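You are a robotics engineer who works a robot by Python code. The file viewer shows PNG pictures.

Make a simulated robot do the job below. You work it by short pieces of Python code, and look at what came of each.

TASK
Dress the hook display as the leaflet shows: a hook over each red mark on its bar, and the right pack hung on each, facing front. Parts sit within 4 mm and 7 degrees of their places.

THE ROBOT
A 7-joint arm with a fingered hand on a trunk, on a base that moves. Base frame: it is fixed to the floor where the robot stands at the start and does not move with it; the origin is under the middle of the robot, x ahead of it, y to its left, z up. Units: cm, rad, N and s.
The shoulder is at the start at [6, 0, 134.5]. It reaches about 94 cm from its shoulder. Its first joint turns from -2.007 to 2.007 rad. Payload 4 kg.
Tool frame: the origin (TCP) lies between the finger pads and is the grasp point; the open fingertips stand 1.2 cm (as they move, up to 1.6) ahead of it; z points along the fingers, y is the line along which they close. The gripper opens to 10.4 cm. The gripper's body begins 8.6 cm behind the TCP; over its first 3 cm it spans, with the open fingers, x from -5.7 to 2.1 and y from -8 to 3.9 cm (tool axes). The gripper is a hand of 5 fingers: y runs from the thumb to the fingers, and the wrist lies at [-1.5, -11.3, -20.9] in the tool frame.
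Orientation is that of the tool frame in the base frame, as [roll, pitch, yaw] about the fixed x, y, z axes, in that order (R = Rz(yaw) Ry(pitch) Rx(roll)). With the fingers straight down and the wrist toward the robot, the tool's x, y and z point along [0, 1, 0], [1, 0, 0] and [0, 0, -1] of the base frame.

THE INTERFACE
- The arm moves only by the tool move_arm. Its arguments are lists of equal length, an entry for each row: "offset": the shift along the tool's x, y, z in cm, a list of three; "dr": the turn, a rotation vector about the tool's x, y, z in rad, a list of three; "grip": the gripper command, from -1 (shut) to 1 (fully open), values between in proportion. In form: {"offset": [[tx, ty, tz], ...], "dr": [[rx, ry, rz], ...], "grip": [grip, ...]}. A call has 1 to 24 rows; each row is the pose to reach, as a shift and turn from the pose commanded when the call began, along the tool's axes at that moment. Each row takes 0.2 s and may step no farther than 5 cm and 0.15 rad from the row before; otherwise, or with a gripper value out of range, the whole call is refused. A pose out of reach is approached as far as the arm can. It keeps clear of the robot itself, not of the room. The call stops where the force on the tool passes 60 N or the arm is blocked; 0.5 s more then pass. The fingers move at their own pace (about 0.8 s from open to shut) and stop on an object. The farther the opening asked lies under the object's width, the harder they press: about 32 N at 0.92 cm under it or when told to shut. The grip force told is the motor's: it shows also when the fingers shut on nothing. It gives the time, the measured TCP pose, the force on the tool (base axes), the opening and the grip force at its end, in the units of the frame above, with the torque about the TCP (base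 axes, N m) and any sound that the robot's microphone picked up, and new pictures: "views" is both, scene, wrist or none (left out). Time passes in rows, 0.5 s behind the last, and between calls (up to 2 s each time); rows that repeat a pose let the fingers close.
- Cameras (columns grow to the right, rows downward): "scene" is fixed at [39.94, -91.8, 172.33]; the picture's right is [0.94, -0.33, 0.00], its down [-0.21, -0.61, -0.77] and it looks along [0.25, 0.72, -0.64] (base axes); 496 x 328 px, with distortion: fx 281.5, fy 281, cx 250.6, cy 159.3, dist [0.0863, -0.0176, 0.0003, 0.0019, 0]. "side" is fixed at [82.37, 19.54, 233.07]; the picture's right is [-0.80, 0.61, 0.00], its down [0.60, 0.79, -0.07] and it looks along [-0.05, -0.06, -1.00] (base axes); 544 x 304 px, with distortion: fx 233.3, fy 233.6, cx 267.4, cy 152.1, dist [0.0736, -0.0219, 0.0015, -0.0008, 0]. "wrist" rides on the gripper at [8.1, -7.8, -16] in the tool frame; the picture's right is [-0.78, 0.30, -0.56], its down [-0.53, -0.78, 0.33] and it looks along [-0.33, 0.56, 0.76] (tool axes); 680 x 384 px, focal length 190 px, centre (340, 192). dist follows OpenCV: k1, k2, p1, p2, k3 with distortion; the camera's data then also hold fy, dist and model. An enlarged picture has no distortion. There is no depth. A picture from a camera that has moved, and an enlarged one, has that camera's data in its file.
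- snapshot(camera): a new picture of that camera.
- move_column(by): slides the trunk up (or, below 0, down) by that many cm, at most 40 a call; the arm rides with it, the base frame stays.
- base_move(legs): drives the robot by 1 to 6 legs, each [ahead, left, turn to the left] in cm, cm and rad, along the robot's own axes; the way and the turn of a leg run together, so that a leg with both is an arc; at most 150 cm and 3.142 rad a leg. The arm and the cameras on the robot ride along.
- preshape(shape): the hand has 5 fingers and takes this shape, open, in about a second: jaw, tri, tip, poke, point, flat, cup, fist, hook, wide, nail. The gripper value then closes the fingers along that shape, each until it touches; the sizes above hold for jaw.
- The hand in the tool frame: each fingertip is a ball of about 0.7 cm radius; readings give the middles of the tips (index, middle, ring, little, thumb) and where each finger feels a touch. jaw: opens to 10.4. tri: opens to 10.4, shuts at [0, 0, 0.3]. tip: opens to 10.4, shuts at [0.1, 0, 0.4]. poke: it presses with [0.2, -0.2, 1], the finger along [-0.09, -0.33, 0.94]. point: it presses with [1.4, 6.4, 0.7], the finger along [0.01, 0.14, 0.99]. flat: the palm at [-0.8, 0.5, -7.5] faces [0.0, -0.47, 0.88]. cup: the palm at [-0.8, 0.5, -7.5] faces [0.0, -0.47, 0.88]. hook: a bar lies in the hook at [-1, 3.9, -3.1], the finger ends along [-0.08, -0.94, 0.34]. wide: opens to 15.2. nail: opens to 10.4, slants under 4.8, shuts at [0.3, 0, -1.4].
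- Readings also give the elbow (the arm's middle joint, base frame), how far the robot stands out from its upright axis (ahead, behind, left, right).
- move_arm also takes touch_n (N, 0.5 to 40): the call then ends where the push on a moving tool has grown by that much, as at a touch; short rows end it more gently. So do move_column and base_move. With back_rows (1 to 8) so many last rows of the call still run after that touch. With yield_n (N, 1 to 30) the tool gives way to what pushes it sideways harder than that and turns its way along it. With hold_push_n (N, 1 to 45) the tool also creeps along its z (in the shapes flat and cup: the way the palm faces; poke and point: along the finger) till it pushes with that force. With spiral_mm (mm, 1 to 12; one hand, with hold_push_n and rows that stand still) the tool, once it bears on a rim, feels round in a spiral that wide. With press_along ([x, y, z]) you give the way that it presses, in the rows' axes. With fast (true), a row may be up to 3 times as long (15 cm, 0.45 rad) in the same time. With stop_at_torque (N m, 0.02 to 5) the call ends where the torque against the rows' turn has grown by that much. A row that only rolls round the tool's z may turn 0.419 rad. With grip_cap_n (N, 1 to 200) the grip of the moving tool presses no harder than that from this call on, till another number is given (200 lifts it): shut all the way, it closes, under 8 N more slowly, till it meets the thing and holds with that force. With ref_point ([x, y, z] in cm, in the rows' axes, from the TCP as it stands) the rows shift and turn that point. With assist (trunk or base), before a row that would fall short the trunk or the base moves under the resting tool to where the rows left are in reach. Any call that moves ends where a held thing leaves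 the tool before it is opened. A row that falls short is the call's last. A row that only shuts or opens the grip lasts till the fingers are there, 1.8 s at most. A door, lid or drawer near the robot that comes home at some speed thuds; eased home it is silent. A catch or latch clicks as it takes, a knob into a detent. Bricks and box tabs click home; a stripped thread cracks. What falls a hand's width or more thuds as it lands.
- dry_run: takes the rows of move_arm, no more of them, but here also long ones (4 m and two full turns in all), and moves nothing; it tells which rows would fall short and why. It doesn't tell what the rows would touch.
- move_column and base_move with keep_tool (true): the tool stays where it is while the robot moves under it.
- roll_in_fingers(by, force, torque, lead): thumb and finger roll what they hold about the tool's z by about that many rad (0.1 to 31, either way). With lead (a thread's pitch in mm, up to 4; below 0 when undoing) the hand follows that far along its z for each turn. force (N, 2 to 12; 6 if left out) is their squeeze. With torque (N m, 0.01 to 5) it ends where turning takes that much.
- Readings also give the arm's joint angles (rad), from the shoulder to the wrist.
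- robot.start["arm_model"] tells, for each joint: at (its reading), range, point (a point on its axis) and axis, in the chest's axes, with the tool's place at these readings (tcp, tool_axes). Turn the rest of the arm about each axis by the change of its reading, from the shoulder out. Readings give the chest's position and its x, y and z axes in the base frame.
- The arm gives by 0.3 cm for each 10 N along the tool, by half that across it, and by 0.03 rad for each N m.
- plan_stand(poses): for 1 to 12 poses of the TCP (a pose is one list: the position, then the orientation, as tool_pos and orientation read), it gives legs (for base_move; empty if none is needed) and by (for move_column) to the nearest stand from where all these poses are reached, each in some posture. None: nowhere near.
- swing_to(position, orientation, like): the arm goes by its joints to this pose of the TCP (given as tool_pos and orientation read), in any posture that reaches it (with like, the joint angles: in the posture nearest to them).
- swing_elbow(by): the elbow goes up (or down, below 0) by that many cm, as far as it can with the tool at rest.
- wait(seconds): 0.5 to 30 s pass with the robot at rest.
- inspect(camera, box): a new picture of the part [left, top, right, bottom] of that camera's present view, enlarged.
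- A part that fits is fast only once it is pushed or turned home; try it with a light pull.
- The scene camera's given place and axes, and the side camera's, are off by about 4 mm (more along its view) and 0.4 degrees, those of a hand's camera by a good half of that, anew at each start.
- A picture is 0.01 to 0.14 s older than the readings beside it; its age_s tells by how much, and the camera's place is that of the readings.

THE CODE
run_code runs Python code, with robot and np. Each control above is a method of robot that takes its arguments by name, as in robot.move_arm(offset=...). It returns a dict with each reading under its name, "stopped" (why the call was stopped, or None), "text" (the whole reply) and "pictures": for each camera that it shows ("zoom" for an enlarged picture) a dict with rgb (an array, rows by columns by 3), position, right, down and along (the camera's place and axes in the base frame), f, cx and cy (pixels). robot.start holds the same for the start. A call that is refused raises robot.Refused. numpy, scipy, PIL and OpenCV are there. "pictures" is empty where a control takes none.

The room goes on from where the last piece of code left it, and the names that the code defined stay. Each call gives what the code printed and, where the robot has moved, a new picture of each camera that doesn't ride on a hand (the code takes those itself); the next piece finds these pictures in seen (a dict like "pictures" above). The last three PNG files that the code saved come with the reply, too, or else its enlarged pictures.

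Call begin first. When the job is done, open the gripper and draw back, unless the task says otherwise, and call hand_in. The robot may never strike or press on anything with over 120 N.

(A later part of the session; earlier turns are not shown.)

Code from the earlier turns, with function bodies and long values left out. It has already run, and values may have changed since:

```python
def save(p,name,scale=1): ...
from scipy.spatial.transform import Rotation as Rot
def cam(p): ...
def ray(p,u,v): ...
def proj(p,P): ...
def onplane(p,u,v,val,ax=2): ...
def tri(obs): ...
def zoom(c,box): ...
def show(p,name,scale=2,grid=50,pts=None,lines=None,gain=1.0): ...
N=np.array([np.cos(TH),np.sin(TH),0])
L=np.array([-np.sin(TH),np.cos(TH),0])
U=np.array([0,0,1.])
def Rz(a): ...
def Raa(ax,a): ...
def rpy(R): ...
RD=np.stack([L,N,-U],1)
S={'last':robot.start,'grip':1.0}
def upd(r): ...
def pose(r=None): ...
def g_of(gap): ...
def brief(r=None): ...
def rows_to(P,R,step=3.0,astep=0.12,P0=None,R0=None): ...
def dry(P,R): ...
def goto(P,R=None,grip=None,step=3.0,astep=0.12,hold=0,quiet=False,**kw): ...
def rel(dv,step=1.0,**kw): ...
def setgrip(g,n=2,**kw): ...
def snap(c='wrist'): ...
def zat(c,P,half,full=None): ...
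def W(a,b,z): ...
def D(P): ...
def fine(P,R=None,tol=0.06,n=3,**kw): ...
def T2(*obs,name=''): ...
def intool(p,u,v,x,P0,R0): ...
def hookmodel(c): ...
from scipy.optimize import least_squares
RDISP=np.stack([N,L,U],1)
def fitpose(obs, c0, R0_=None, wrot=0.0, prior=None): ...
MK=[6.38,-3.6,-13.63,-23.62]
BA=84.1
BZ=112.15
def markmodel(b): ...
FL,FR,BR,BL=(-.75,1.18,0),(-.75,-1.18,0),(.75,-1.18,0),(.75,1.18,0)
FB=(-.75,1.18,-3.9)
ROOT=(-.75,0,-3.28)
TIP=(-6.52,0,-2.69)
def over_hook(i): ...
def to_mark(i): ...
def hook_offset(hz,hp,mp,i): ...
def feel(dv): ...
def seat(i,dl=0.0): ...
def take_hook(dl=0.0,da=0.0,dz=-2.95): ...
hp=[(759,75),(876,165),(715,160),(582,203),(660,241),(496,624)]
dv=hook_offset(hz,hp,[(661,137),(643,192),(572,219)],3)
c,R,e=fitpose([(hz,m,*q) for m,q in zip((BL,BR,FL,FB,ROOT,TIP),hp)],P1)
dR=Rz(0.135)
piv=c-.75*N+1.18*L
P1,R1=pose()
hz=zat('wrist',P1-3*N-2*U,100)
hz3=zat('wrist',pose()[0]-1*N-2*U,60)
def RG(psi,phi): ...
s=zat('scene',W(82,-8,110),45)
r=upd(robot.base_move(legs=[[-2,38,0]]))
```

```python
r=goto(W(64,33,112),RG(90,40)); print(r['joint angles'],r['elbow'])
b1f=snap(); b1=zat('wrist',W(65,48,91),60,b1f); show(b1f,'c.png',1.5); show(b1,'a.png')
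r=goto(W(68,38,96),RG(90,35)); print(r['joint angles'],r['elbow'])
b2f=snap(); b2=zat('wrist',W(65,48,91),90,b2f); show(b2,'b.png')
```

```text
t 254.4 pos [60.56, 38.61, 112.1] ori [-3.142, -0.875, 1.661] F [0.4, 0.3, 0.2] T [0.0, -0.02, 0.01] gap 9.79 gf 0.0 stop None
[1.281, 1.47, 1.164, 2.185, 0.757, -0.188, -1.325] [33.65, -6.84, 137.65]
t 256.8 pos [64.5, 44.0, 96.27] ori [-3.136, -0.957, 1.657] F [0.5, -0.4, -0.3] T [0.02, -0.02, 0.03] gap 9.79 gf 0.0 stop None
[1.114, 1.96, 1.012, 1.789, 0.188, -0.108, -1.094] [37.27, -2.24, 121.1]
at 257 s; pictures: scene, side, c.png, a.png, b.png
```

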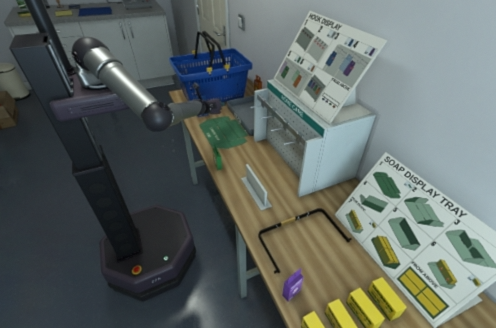

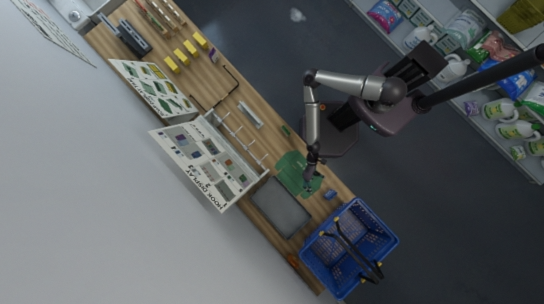

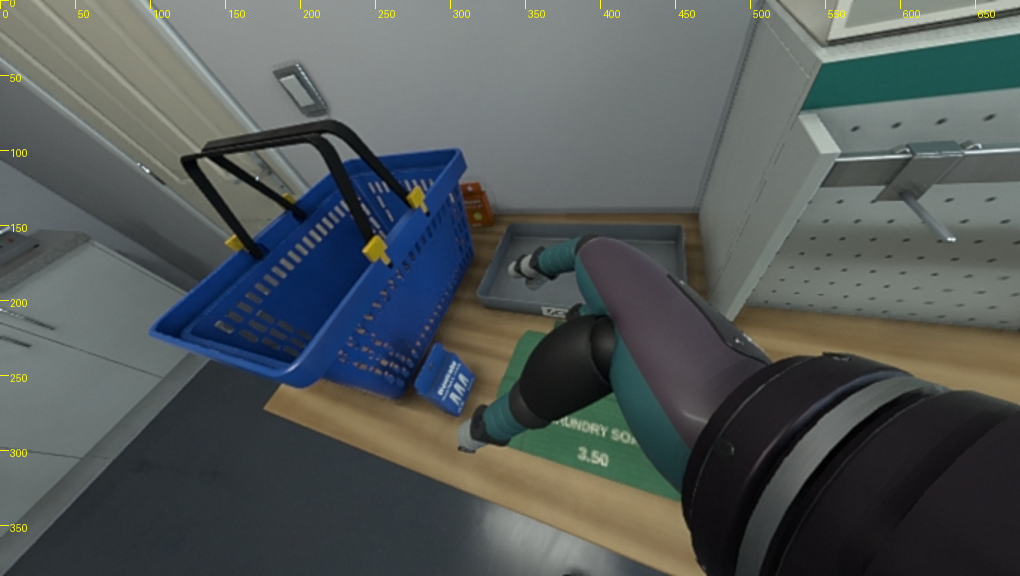

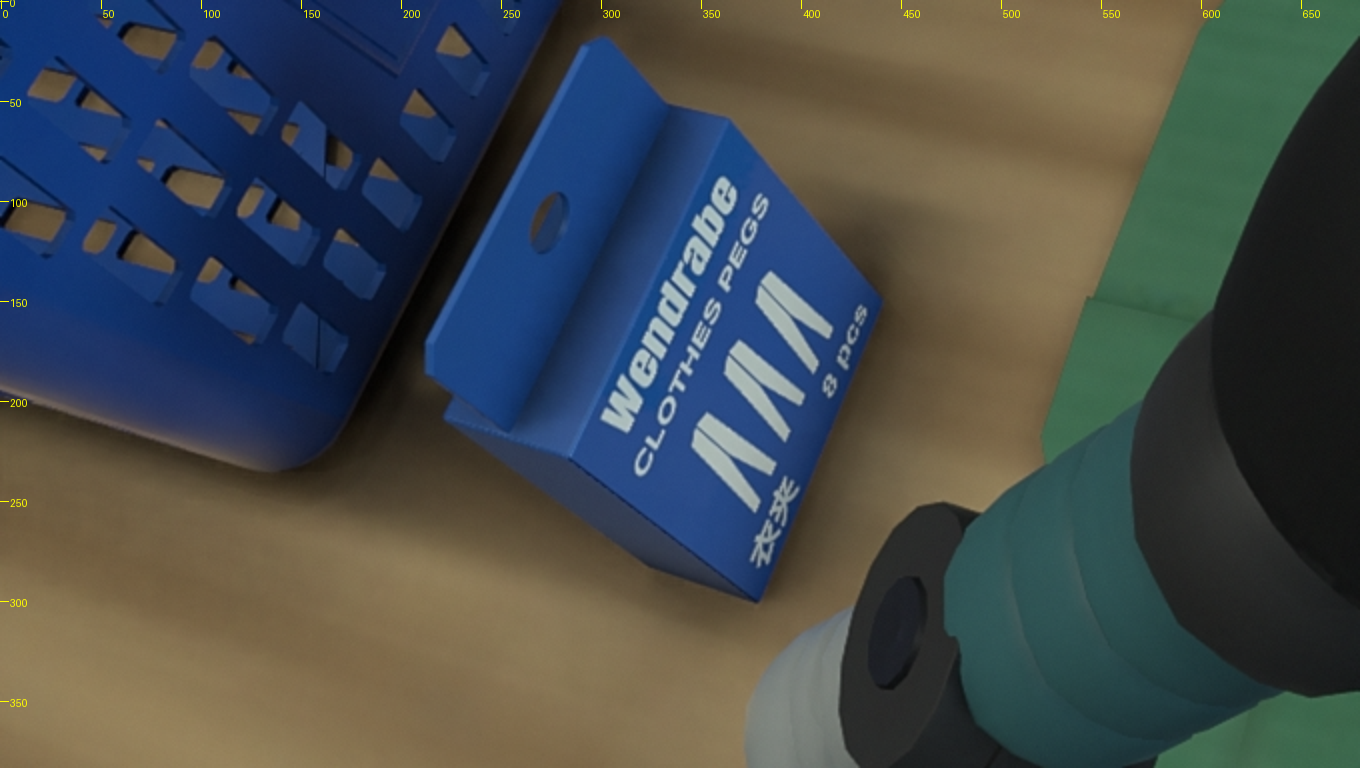

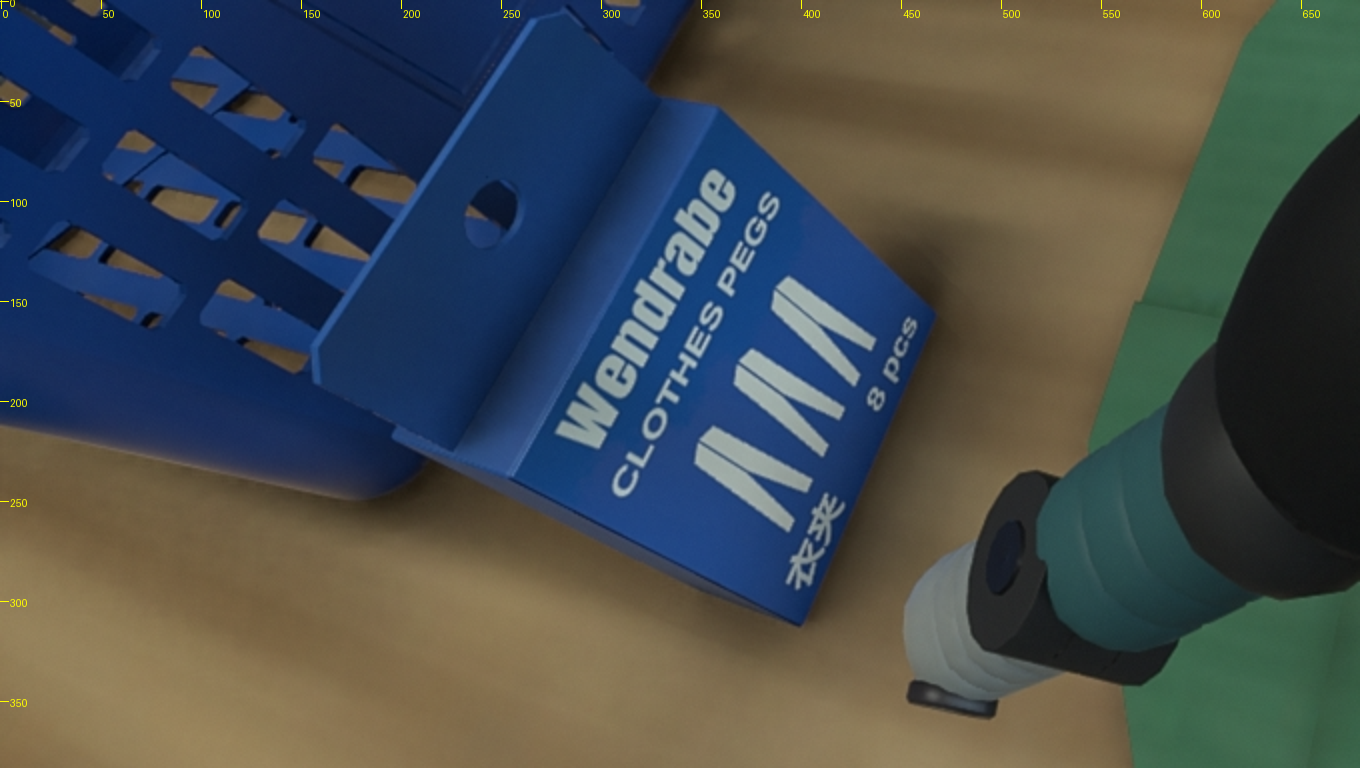

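```python
# pack frame: f into the front, l left (seen from the front), z up; origin bottom centre
def packpt(name,w,d,h,hh):
    if name=='hole': return np.array([0,0,hh])
    if name=='holef': return np.array([-.1,0,hh])
    return np.array([(-1 if name[0]=='F' else 1)*d/2,(1 if name[1]=='L' else -1)*w/2,h if name[2]=='T' else 0])
def fitpack(obs,x0,z0=85.3,wz=20):
    def f(x):
        a,b,psi,w,d,h,hh,z=x; R=Rz(np.radians(psi))@RDISP; e=[]
        for o in obs:
            p,nm,u,v=o[:4]; wt=o[4] if len(o)>4 else 1
            e+=list(wt*(proj(p,W(a,b,z)+R@packpt(nm,w,d,h,hh))-[u/2-.25,v/2-.25]))
        return e+[wz*(z-z0)]
    s_=least_squares(f,list(x0)+[z0]); print('a,b,psi,w,d,h,hole,z',s_.x,'res',np.round(s_.fun,1)); return s_.x
def packlines(c,R,w,d,h,hh):
    g=lambda n:c+R@packpt(n,w,d,h,hh)
    E=[('FLT','FRT'),('FRT','FRB'),('FRB','FLB'),('FLB','FLT'),('FLT','BLT'),('BLT','BRT'),('BRT','FRT'),('FLB','BLB'),('BLB','BLT')]
    ls=[(g(a),g(b)) for a,b in E]; o=g('hole')
    return ls+[(o-.3*R[:,1],o+.3*R[:,1]),(o-.3*R[:,2],o+.3*R[:,2])]
obs=[(b1,'FLT',571,458),(b1,'FRT',728,118),(b1,'FRB',883,298),(b1,'FLB',759,603),(b1,'BLT',443,419),(b1,'BLB',650,566),(b1,'hole',549,222),
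     (b2,'FLT',511,478),(b2,'FRT',718,108),(b2,'FRB',937,315),(b2,'FLB',802,627),(b2,'BLT',392,436),(b2,'hole',494,213)]
xb=fitpack(obs,[65,48,90,6.5,2.5,8,10])
print(np.linalg.norm(tri([(b1,*(np.array([556,192])/2)),(b2,*(np.array([503,177])/2))])[0]-tri([(b1,*(np.array([541,254])/2)),(b2,*(np.array([483,249])/2))])[0]))
for uv in [(320,345),(300,386),(465,150)]:
    print('rim',D(onplane(b1f,uv[0]/1.5,uv[1]/1.5,106)))
zz=zoom('side',[300,170,380,240]); show(zz,'a.png',lines=packlines(W(xb[0],xb[1],xb[7]),Rz(np.radians(xb[2]))@RDISP,*xb[3:7]))
```

```text
a,b,psi,w,d,h,hole,z [65.829 48.978 88.826  6.554  2.783  8.814 10.623 85.196] res [ 1.1  1.5  2.1  1.7  0.2  2.2  0.8  1.5  1.4  1.2 -1.3  1.4  0.6  1.9 -0.5 -2.5  0.  -1.9 -2.1 -2.2 -1.9 -1.8 -0.8 -1.5 -0.7 -1.  -2.1]
1.120250536778611
rim [ 62.358  56.577 106.   ]
rim [ 57.964  55.216 106.   ]
rim [105.018  57.009 106.   ]
at 257 s; pictures: a.png
```

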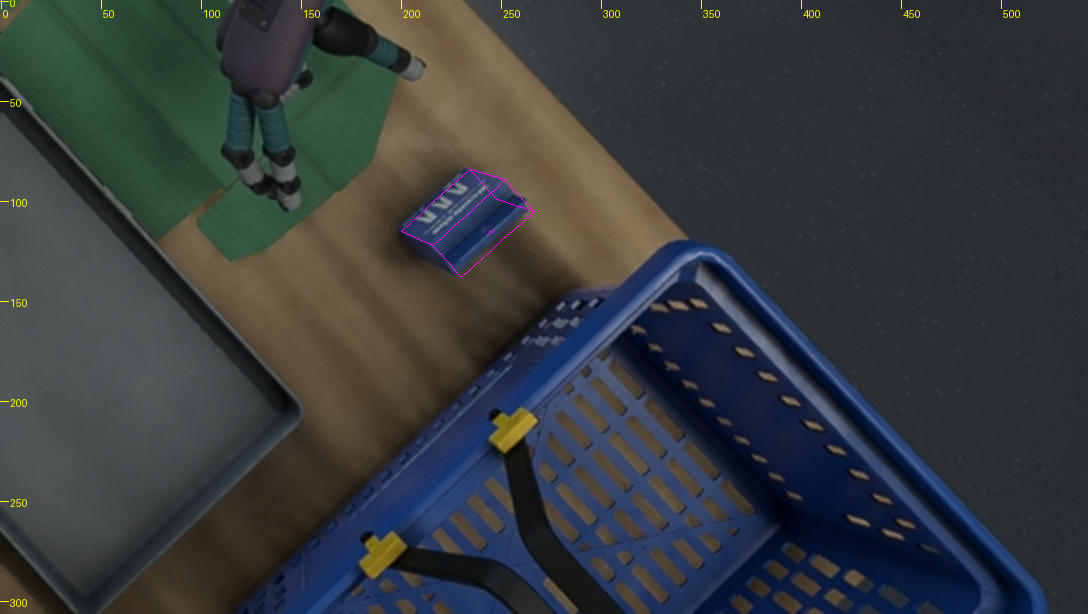

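```python
PHI=35
def grasp_pose(x,hz_=6.3,phi=PHI):
    R=RG(x[2],phi); c=W(x[0],x[1],x[7]+hz_); return c-0.35*R[:,2],R
def packdraw(x): return packlines(W(x[0],x[1],x[7]),Rz(np.radians(x[2]))@RDISP,*x[3:7])
Pg,Rg=grasp_pose(xb)
r=fine(Pg-4*Rg[:,2],Rg,n=1)
r=fine(Pg,Rg,n=1,touch_n=3,step=1); print(r['joint angles'],r['fingertips'])
w=snap(); hz=zat('wrist',Pg+0.5*U,120,w); show(hz,'a.png',lines=packdraw(xb),pts=[pose()[0]+pose()[1]@np.array(f) for f in r['fingertips']])
zz=zat('side',Pg,40); show(zz,'b.png',gain=1.4)
```

```text
at D [65.815 45.436 93.85 ] err [ 0.059  0.021 -0.141] rot err [-0.001  0.002  0.   ] F [-0.3, -0.2, -0.8] gap 9.79 stop None
at D [65.827 48.688 91.7  ] err [ 0.004 -0.003  0.003] rot err [-0.001  0.001  0.002] F [0.2, -0.6, -0.3] gap 9.79 stop None
[0.693, 1.911, 0.833, 1.737, -0.672, -0.497, 0.012] [[0.84, 5.78, 0.24], [-0.8, 5.91, 0.36], [-2.43, -0.75, -5.44], [-3.6, -0.79, -6.18], [-0.08, -5.94, 0.2]]
at 262 s; pictures: scene, side, a.png, b.png
```

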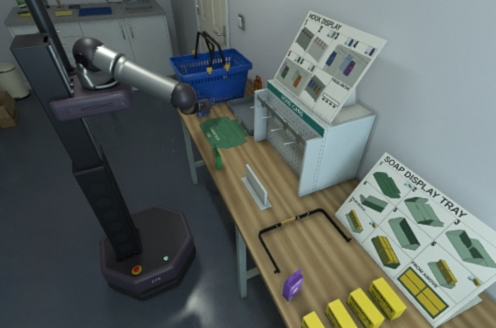

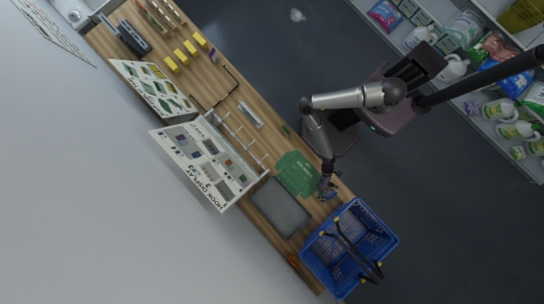

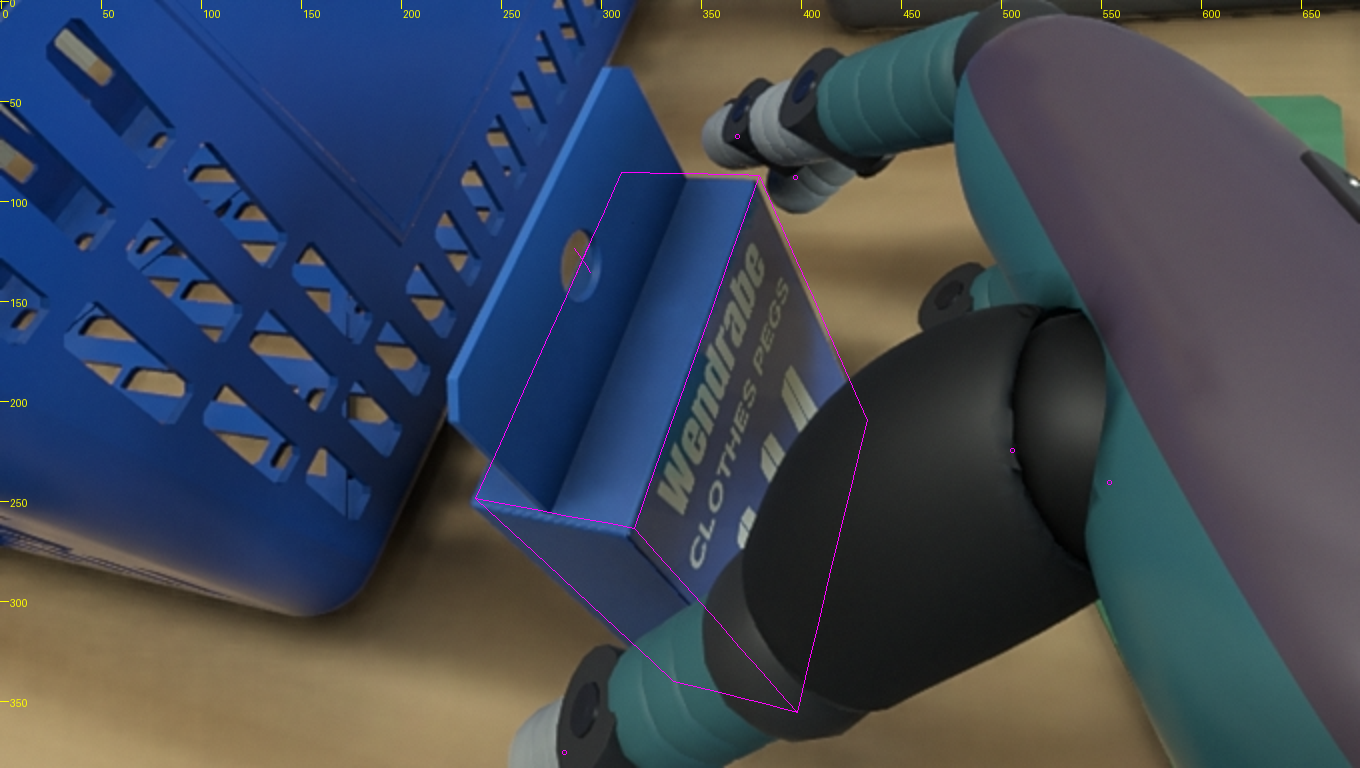

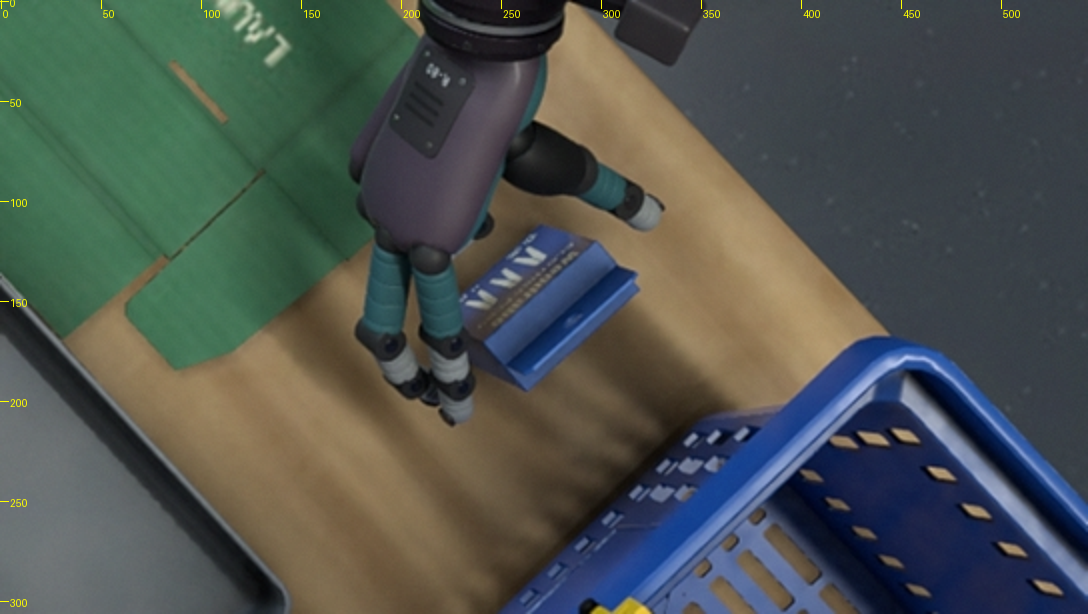

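```python
def close_on(wd,cap=10):
    r=setgrip(g_of(wd+0.9),n=2)
    r=setgrip(-1,n=4,grip_cap_n=cap); print(r['fingertips'],r.get('touch'),r.get('mean force')); return r
r=close_on(6.5)
hz=zat('wrist',Pg+0.5*U,120); show(hz,'a.png',lines=packdraw(xb))
t=r.get('touch')
if t and t[4] is not None and (t[0] is not None or t[1] is not None):
    r=rel(3*U,step=0.6,hold=3); print(r['fingertips'],r.get('touch'),r.get('mean force'))
    P1,R1=pose()
    hz=zat('wrist',P1+0.5*U,120); show(hz,'b.png',lines=packdraw(xb+np.array([0,0,0,0,0,0,0,3])))
```

```text
t 263.6 pos [61.18, 54.41, 91.72] ori [3.141, -0.962, 1.64] F [-0.1, -0.1, -0.7] T [0.04, -0.01, -0.02] gap 7.35 gf 0.0 stop None
t 265.2 pos [61.19, 54.41, 91.72] ori [3.141, -0.962, 1.64] F [-0.4, 0.3, -0.4] T [0.01, -0.01, -0.01] gap 6.14 gf 10.4 stop None
[[0.89, 3.8, 0.34], [-0.88, 3.81, 0.32], [-2.54, -0.72, -6.16], [-3.62, -0.78, -6.75], [0.04, -3.87, 0.31]] [[0.93, 3.33, 0.37], [-0.8, 3.31, 0.41], None, None, [-0.03, -3.28, 0.31]] [0.02, 0.0, 0.14]
t 266.9 pos [61.24, 54.39, 94.54] ori [-3.139, -0.962, 1.637] F [0.1, 0.6, -1.1] T [-0.01, -0.01, 0.0] gap 6.14 gf 10.2 stop None
[[0.75, 3.81, 0.36], [-0.88, 3.81, 0.32], [-2.48, -0.51, -6.54], [-3.62, -0.55, -6.99], [0.04, -3.87, 0.31]] [[0.95, 3.33, 0.34], [-0.79, 3.33, 0.42], None, None, [0.0, -3.35, 0.26]] [-0.19, -0.04, -0.29]
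at 267 s; pictures: scene, side, a.png, b.png
```

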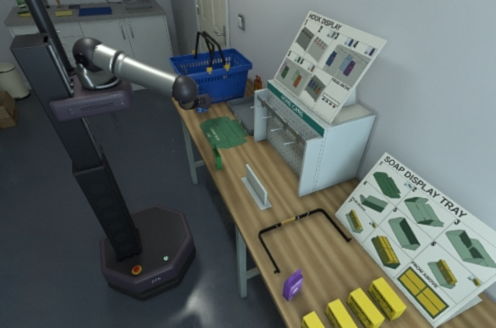

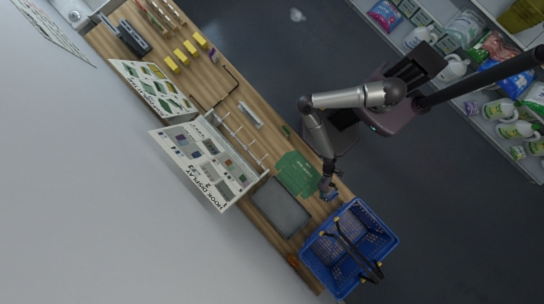

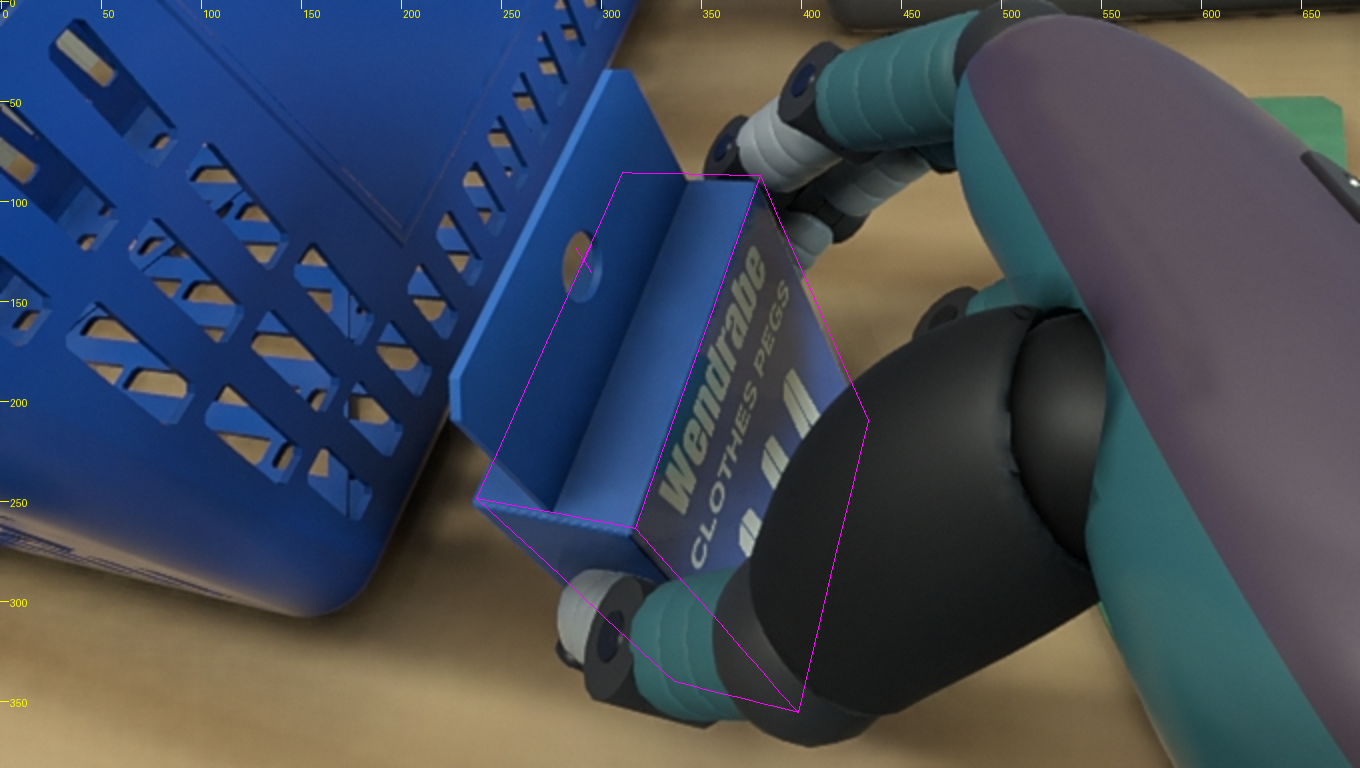

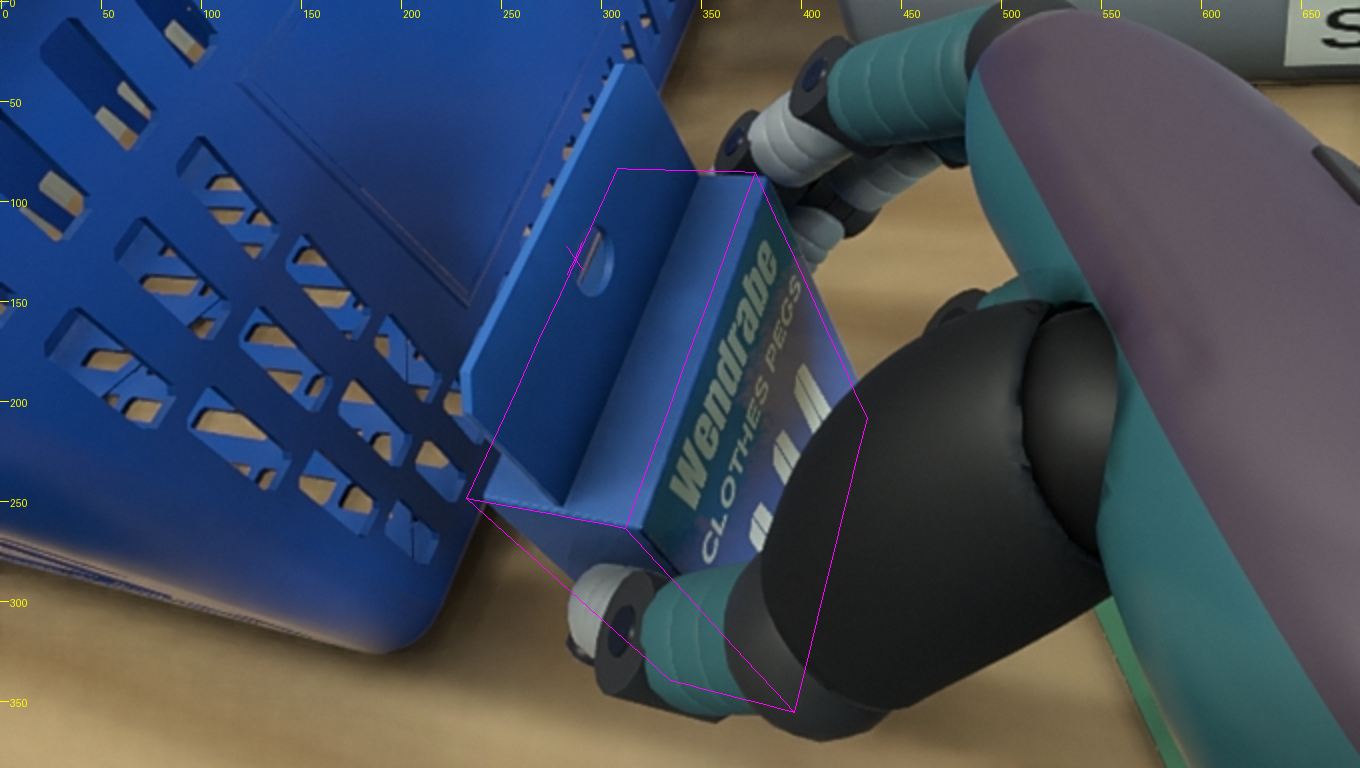

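```python
goto(W(65,38,106),Rg,quiet=True)
R0g=RG(0,PHI)
def tcp_for_hole(a,b,z,hole_up=4.32,R=None):
    R=R0g if R is None else R
    return W(a,b,z-hole_up)-0.35*R[:,2]
print(dry(W(68,20,107),RG(20,PHI)))
r=goto(W(68,20,107),RG(20,PHI),astep=0.1); print(r['joint angles'],r['elbow'])
print(dry(tcp_for_hole(80.4,MK[0],109.4),R0g))
r=fine(tcp_for_hole(74.5,MK[0],109.8),R0g,n=1); print(r['joint angles'],r['elbow'],r['touch'])
P1,R1=pose(); w=snap(); show(w,'c.png',1.5)
hz=zat('wrist',W(77,MK[0],108.5),110,w); show(hz,'a.png',lines=hookmodel((BA,MK[0],BZ+.2)))
s=zat('scene',W(77,MK[0],106),30); show(s,'b.png',gain=1.3)
```

```text
every row is in reach
fingertips at the last pose, as now bent (base frame): [[68.2, 23.0, 107.5], [67.4, 22.6, 106.2], [59.5, 23.7, 108.7], [58.5, 23.3, 108.0], [64.5, 29.7, 106.9]]
t 271.8 pos [65.66, 26.09, 107.11] ori [-3.14, -0.963, 0.441] F [-0.3, 0.4, 0.0] T [-0.02, -0.03, -0.03] gap 6.07 gf 9.4 stop None
[1.038, 1.593, 0.948, 2.29, 0.047, -1.532, 0.082] [41.25, -2.8, 132.47]
every row is in reach
fingertips at the last pose, as now bent (base frame): [[80.5, 9.8, 105.9], [79.5, 9.7, 104.4], [72.6, 13.3, 107.0], [71.5, 13.4, 106.3], [79.3, 17.3, 105.2]]
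at D [ 74.11    6.276 105.62 ] err [-0.103 -0.104 -0.061] rot err [ 0.001  0.    -0.003] F [-0.1, -0.2, -0.8] gap 6.06 stop None
[1.119, 1.604, 1.023, 1.988, 0.202, -1.463, 0.087] [38.73, -4.37, 132.79] [[0.9, 3.35, 0.36], [-0.99, 3.35, 0.36], None, None, [0.02, -3.26, 0.33]]
at 275 s; pictures: scene, side, c.png, a.png, b.png
```

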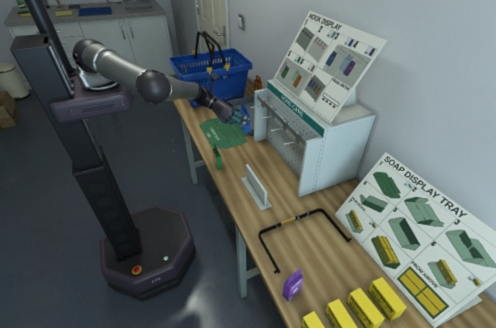

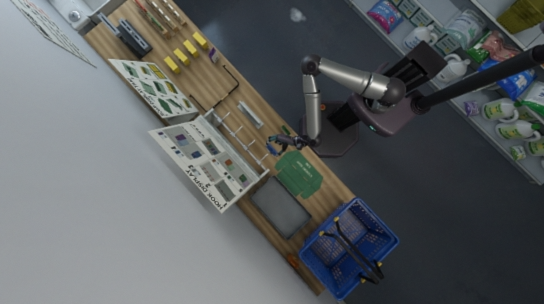

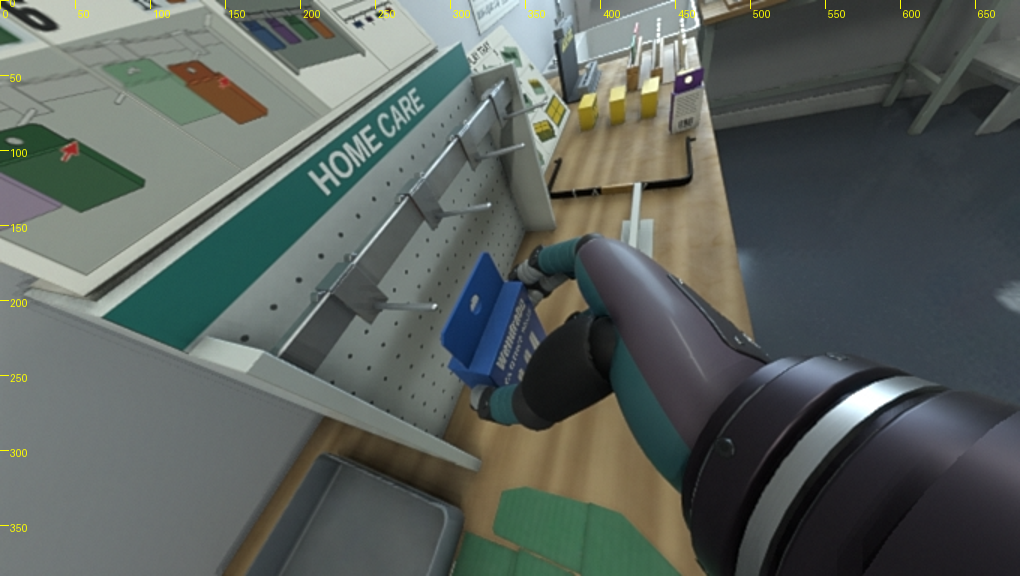

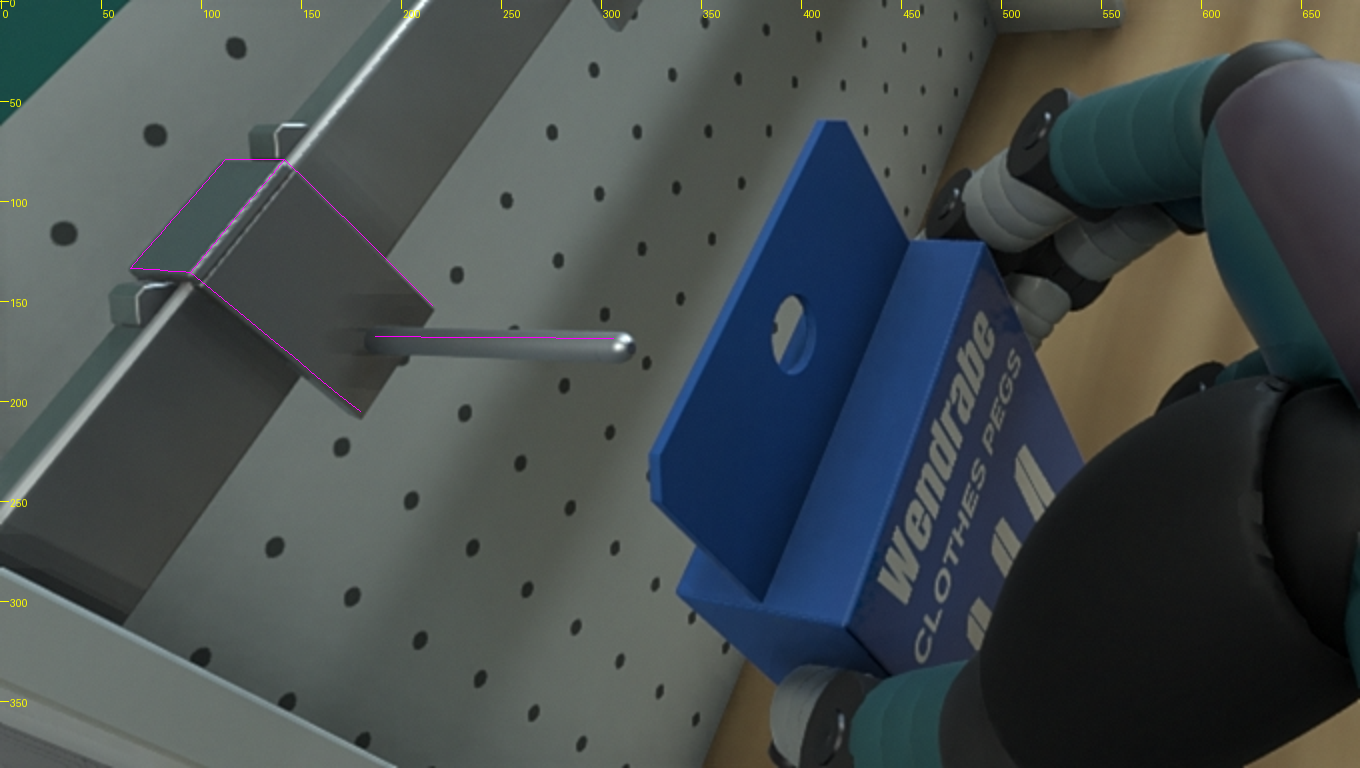

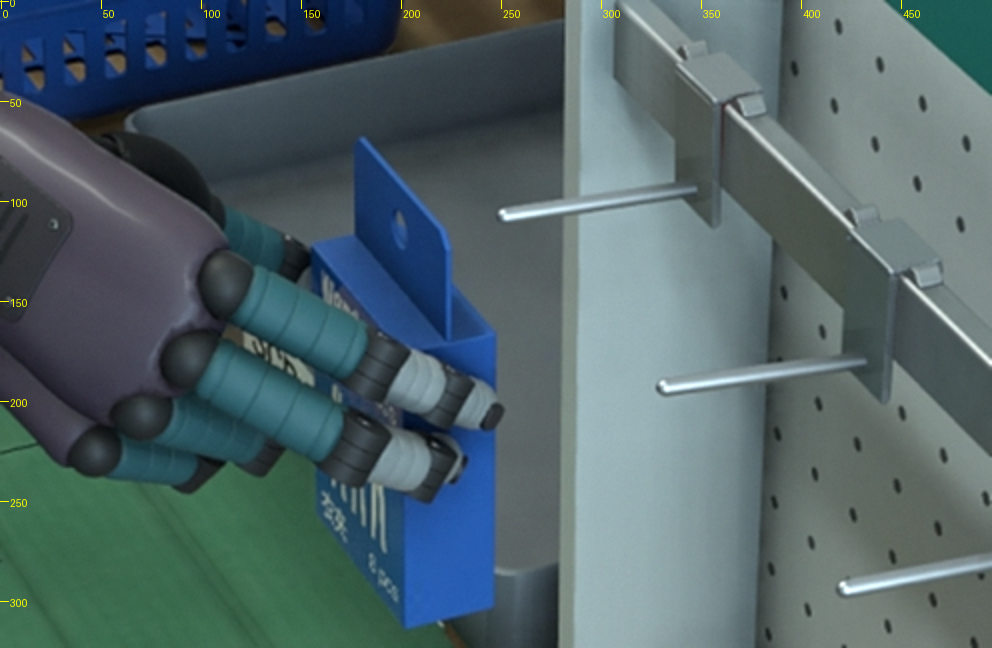

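```python
hole=T2((hz,794,335),(s,400,229),name='hole'); tip=T2((hz,621,346),(s,505,214),name='tip'); root=T2((hz,372,340),(s,694,189),name='root')
print('tip-hole',D(tip-hole))
def packfit(obs,x,c0):
    o=[(p,packpt(n,*x[3:7]),u,v) for p,n,u,v in obs]
    c,R,e=fitpose(o,c0); print('c',D(c),'rot deg',np.degrees(Rot.from_matrix(RDISP.T@R).as_rotvec()),'hole',D(c+R@packpt('hole',*x[3:7])),'res',np.round(e[:-3],1)); return c,R
packfit([(hz,'FLT',847,627),(hz,'FRT',983,242),(hz,'BLT',676,593),(hz,'hole',794,335)],xb,hole-10.6*U)
packfit([(s,'FLT',311,246),(s,'BRT',495,333),(s,'BRB',493,609),(s,'FRB',406,628),(s,'FLB',317,516),(s,'hole',400,229)],xb,hole-10.6*U)
# leaflet plan: tab position along the prong
for root_,tab,tip_ in [((612,464),(591,486),(568,509)),((674,523),(653,545),(630,568)),((734,582),(713,602),(690,625)),((793,638),(771,658),(749,680))]:
    root_,tab,tip_=map(np.array,(root_,tab,tip_)); print(np.linalg.norm(tab-root_)/np.linalg.norm(tip_-root_))
```

```text
hole [ 74.333   6.147 109.707] [0.083 0.083]
tip [ 77.552   6.341 109.332] [0.093 0.093]
root [ 83.395   6.372 108.831] [0.177 0.177]
tip-hole [ 3.219  0.194 -0.375]
c [74.494  6.115 99.181] rot deg [-0.428 -0.663  0.221] hole [ 74.371   6.194 109.803] res [ 0.5 -0.2  0.3  0.  -0.4 -0.2 -0.4  0.4]
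c [74.37   6.461 98.648] rot deg [-1.542  0.918 -0.728] hole [ 74.542   6.746 109.266] res [-0.3 -0.1  0.1 -0.1  0.7 -0.7 -1.1  0.4  0.2  0.2  0.4  0.4]
0.4832461972428854
0.4832461972428854
0.471373383400675
0.48879332945419673
at 275 s; pictures: none, as the robot has not moved
```

```python
dv=D(tip-hole)
r=rel(W(dv[0]-1.0,dv[1],dv[2]+0.05),step=0.6,hold=2)
def look(i,half=75):
    global hz,s
    hz=zat('wrist',W(79,MK[i],109),half); show(hz,'a.png')
    s=zat('scene',W(79,MK[i],107.5),24); show(s,'b.png',gain=1.3)
look(0)
```

```text
t 275.8 pos [75.44, 13.13, 105.43] ori [3.139, -0.963, 0.095] F [0.2, 0.0, 0.4] T [-0.02, -0.02, 0.01] gap 6.06 gf 10.0 stop None
at 276 s; pictures: scene, side, a.png, b.png
```

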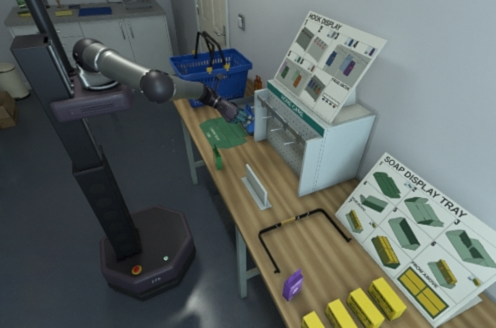

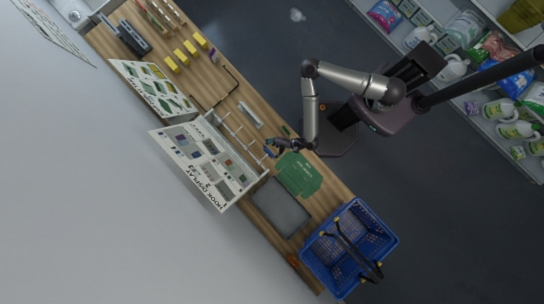

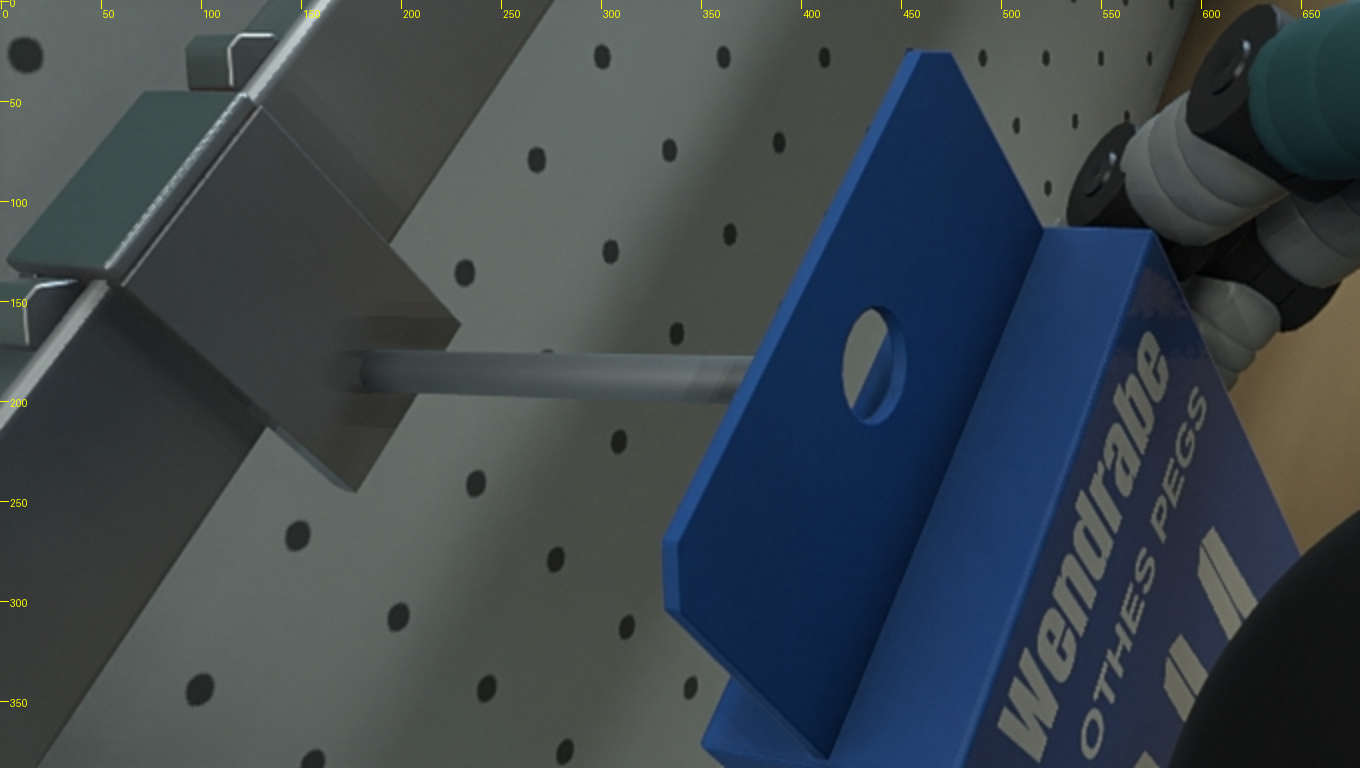

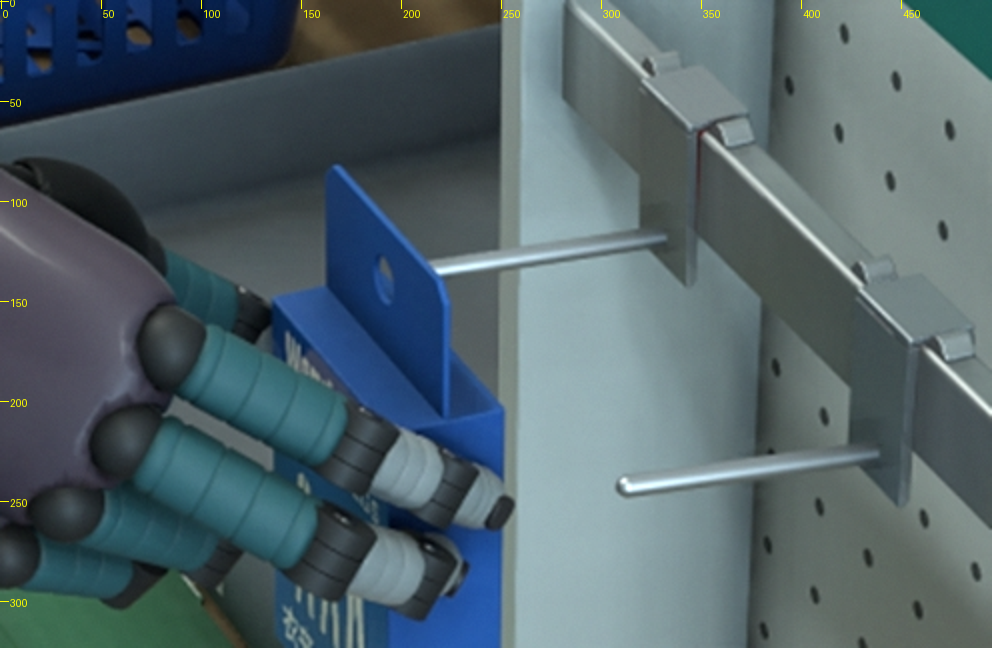

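```python
def lineoff(hw,hs,lw,ls):
    # hole pixel in wrist / scene; two pixels on the prong axis in each. returns shift (b,z) that puts the hole on the prong's line
    X,_=tri([(hz,hw[0]/2-.25,hw[1]/2-.25),(s,hs[0]/2-.25,hs[1]/2-.25)])
    A=[];bb=[]
    for p,h,l in ((hz,hw,lw),(s,hs,ls)):
        l0,l1=np.array(l[0],float),np.array(l[1],float); t=(l1-l0)/np.linalg.norm(l1-l0); n=np.array([-t[1],t[0]])
        q=proj(p,X); A.append([2*n@(proj(p,X+.1*L)-q)/.1,2*n@(proj(p,X+.1*U)-q)/.1]); bb.append(n@(l0-np.array(h)))
    d=np.linalg.solve(A,bb); print('hole',D(X),'shift b,z',d); return X,d
X,d=lineoff((874,366),(385,281),((365,371),(745,380)),((665,238),(440,268)))
r=rel(d[0]*L+d[1]*U,hold=2)
SL=N-0.088*U
r=rel(1.8*SL,step=0.3,touch_n=1.5,hold=2); print(r.get('mean force'))
look(0)
```

```text
hole [ 76.517   6.228 109.301] shift b,z [0.212 0.017]
t 276.5 pos [75.53, 13.22, 105.39] ori [3.139, -0.963, 0.095] F [-0.3, -0.1, -0.1] T [-0.01, 0.02, 0.01] gap 6.06 gf 10.2 stop None
t 278.5 pos [77.32, 13.62, 105.17] ori [3.139, -0.963, 0.095] F [-0.3, -0.4, -1.8] T [-0.01, 0.01, 0.0] gap 6.13 gf 9.4 stop None
[0.09, -0.31, -0.74]
at 279 s; pictures: scene, side, a.png, b.png
```

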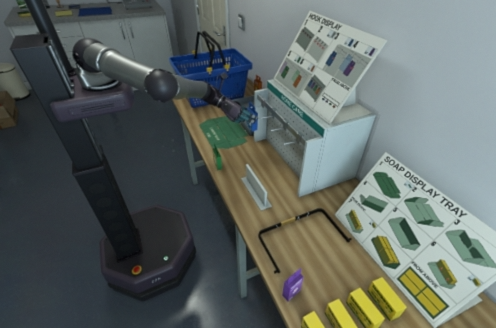

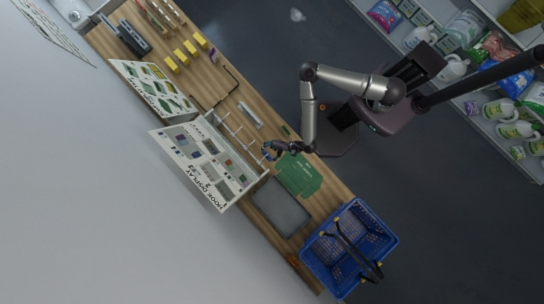

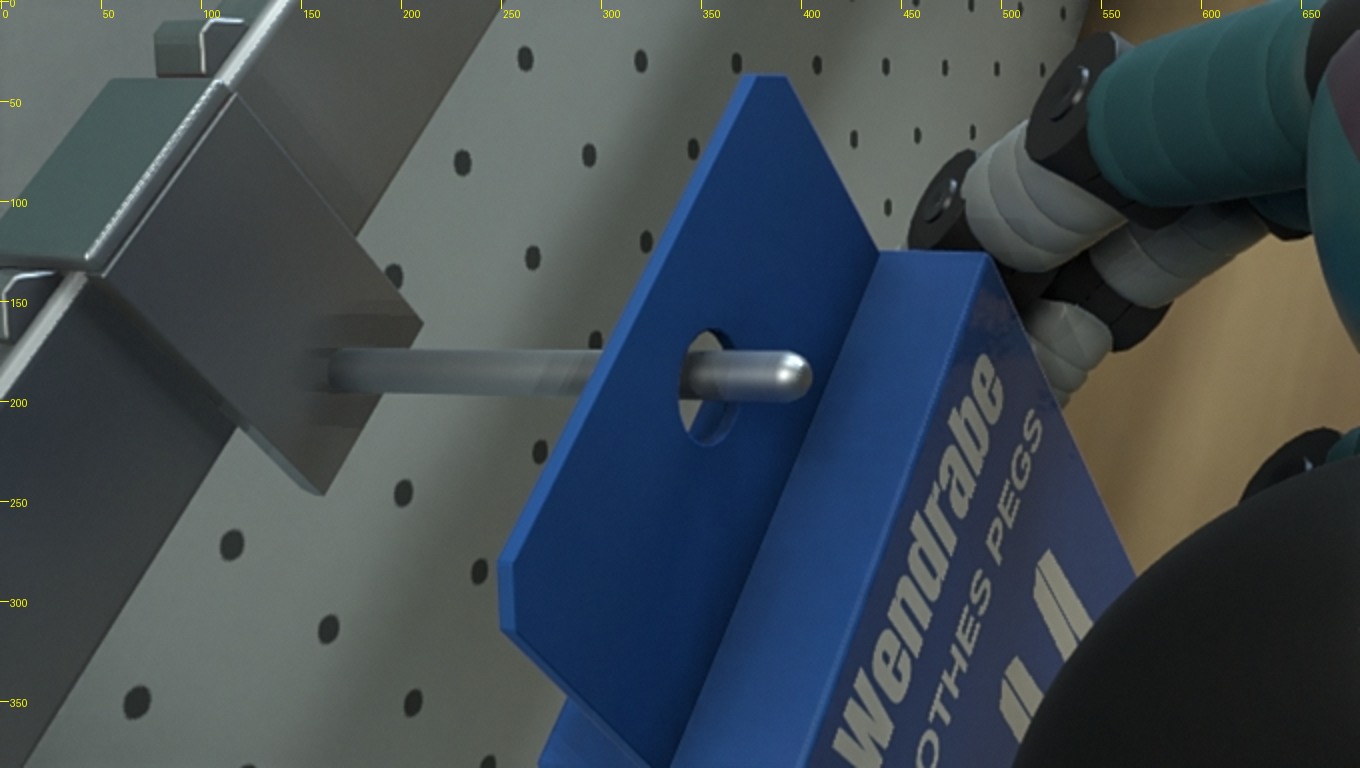

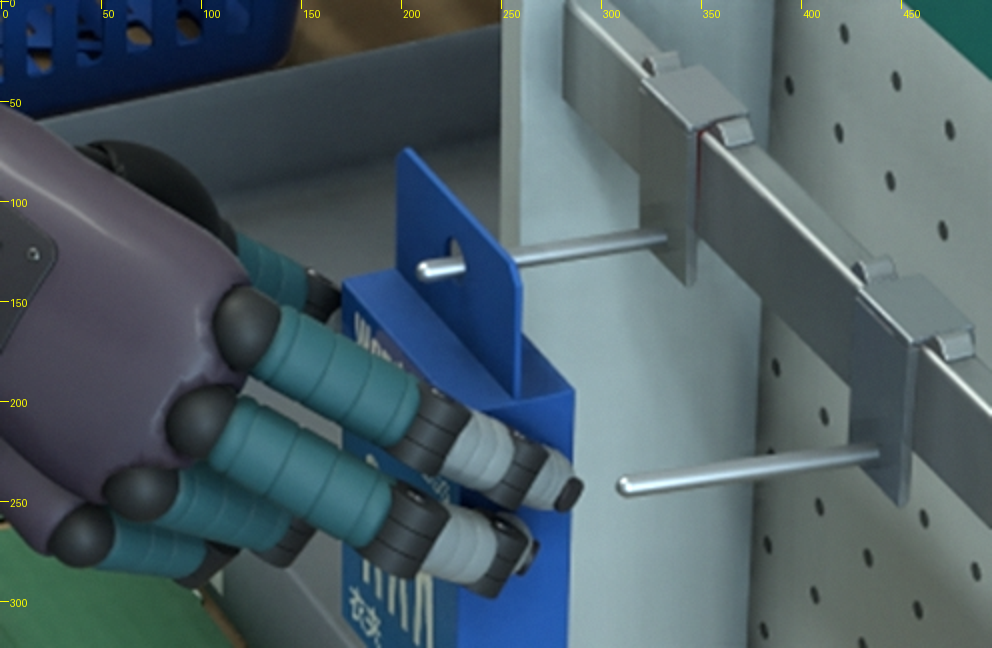

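```python
r=rel(2.1*SL-0.08*L,step=0.3,touch_n=2,hold=3); print(r.get('mean force'))
r=rel(-0.2*U,step=0.1,hold=4); print(r.get('mean force'))
look(0,85)
```

```text
t 280.9 pos [79.32, 13.72, 105.11] ori [3.139, -0.963, 0.095] F [-0.3, 0.9, -0.4] T [0.02, 0.03, 0.01] gap 6.14 gf 9.6 stop None
[0.26, 0.24, -0.65]
t 282.2 pos [79.26, 13.54, 104.91] ori [3.139, -0.963, 0.095] F [0.2, -0.1, -1.2] T [0.0, 0.01, 0.02] gap 6.14 gf 10.5 stop None
[0.25, -0.02, -0.54]
at 282 s; pictures: scene, side, a.png, b.png
```

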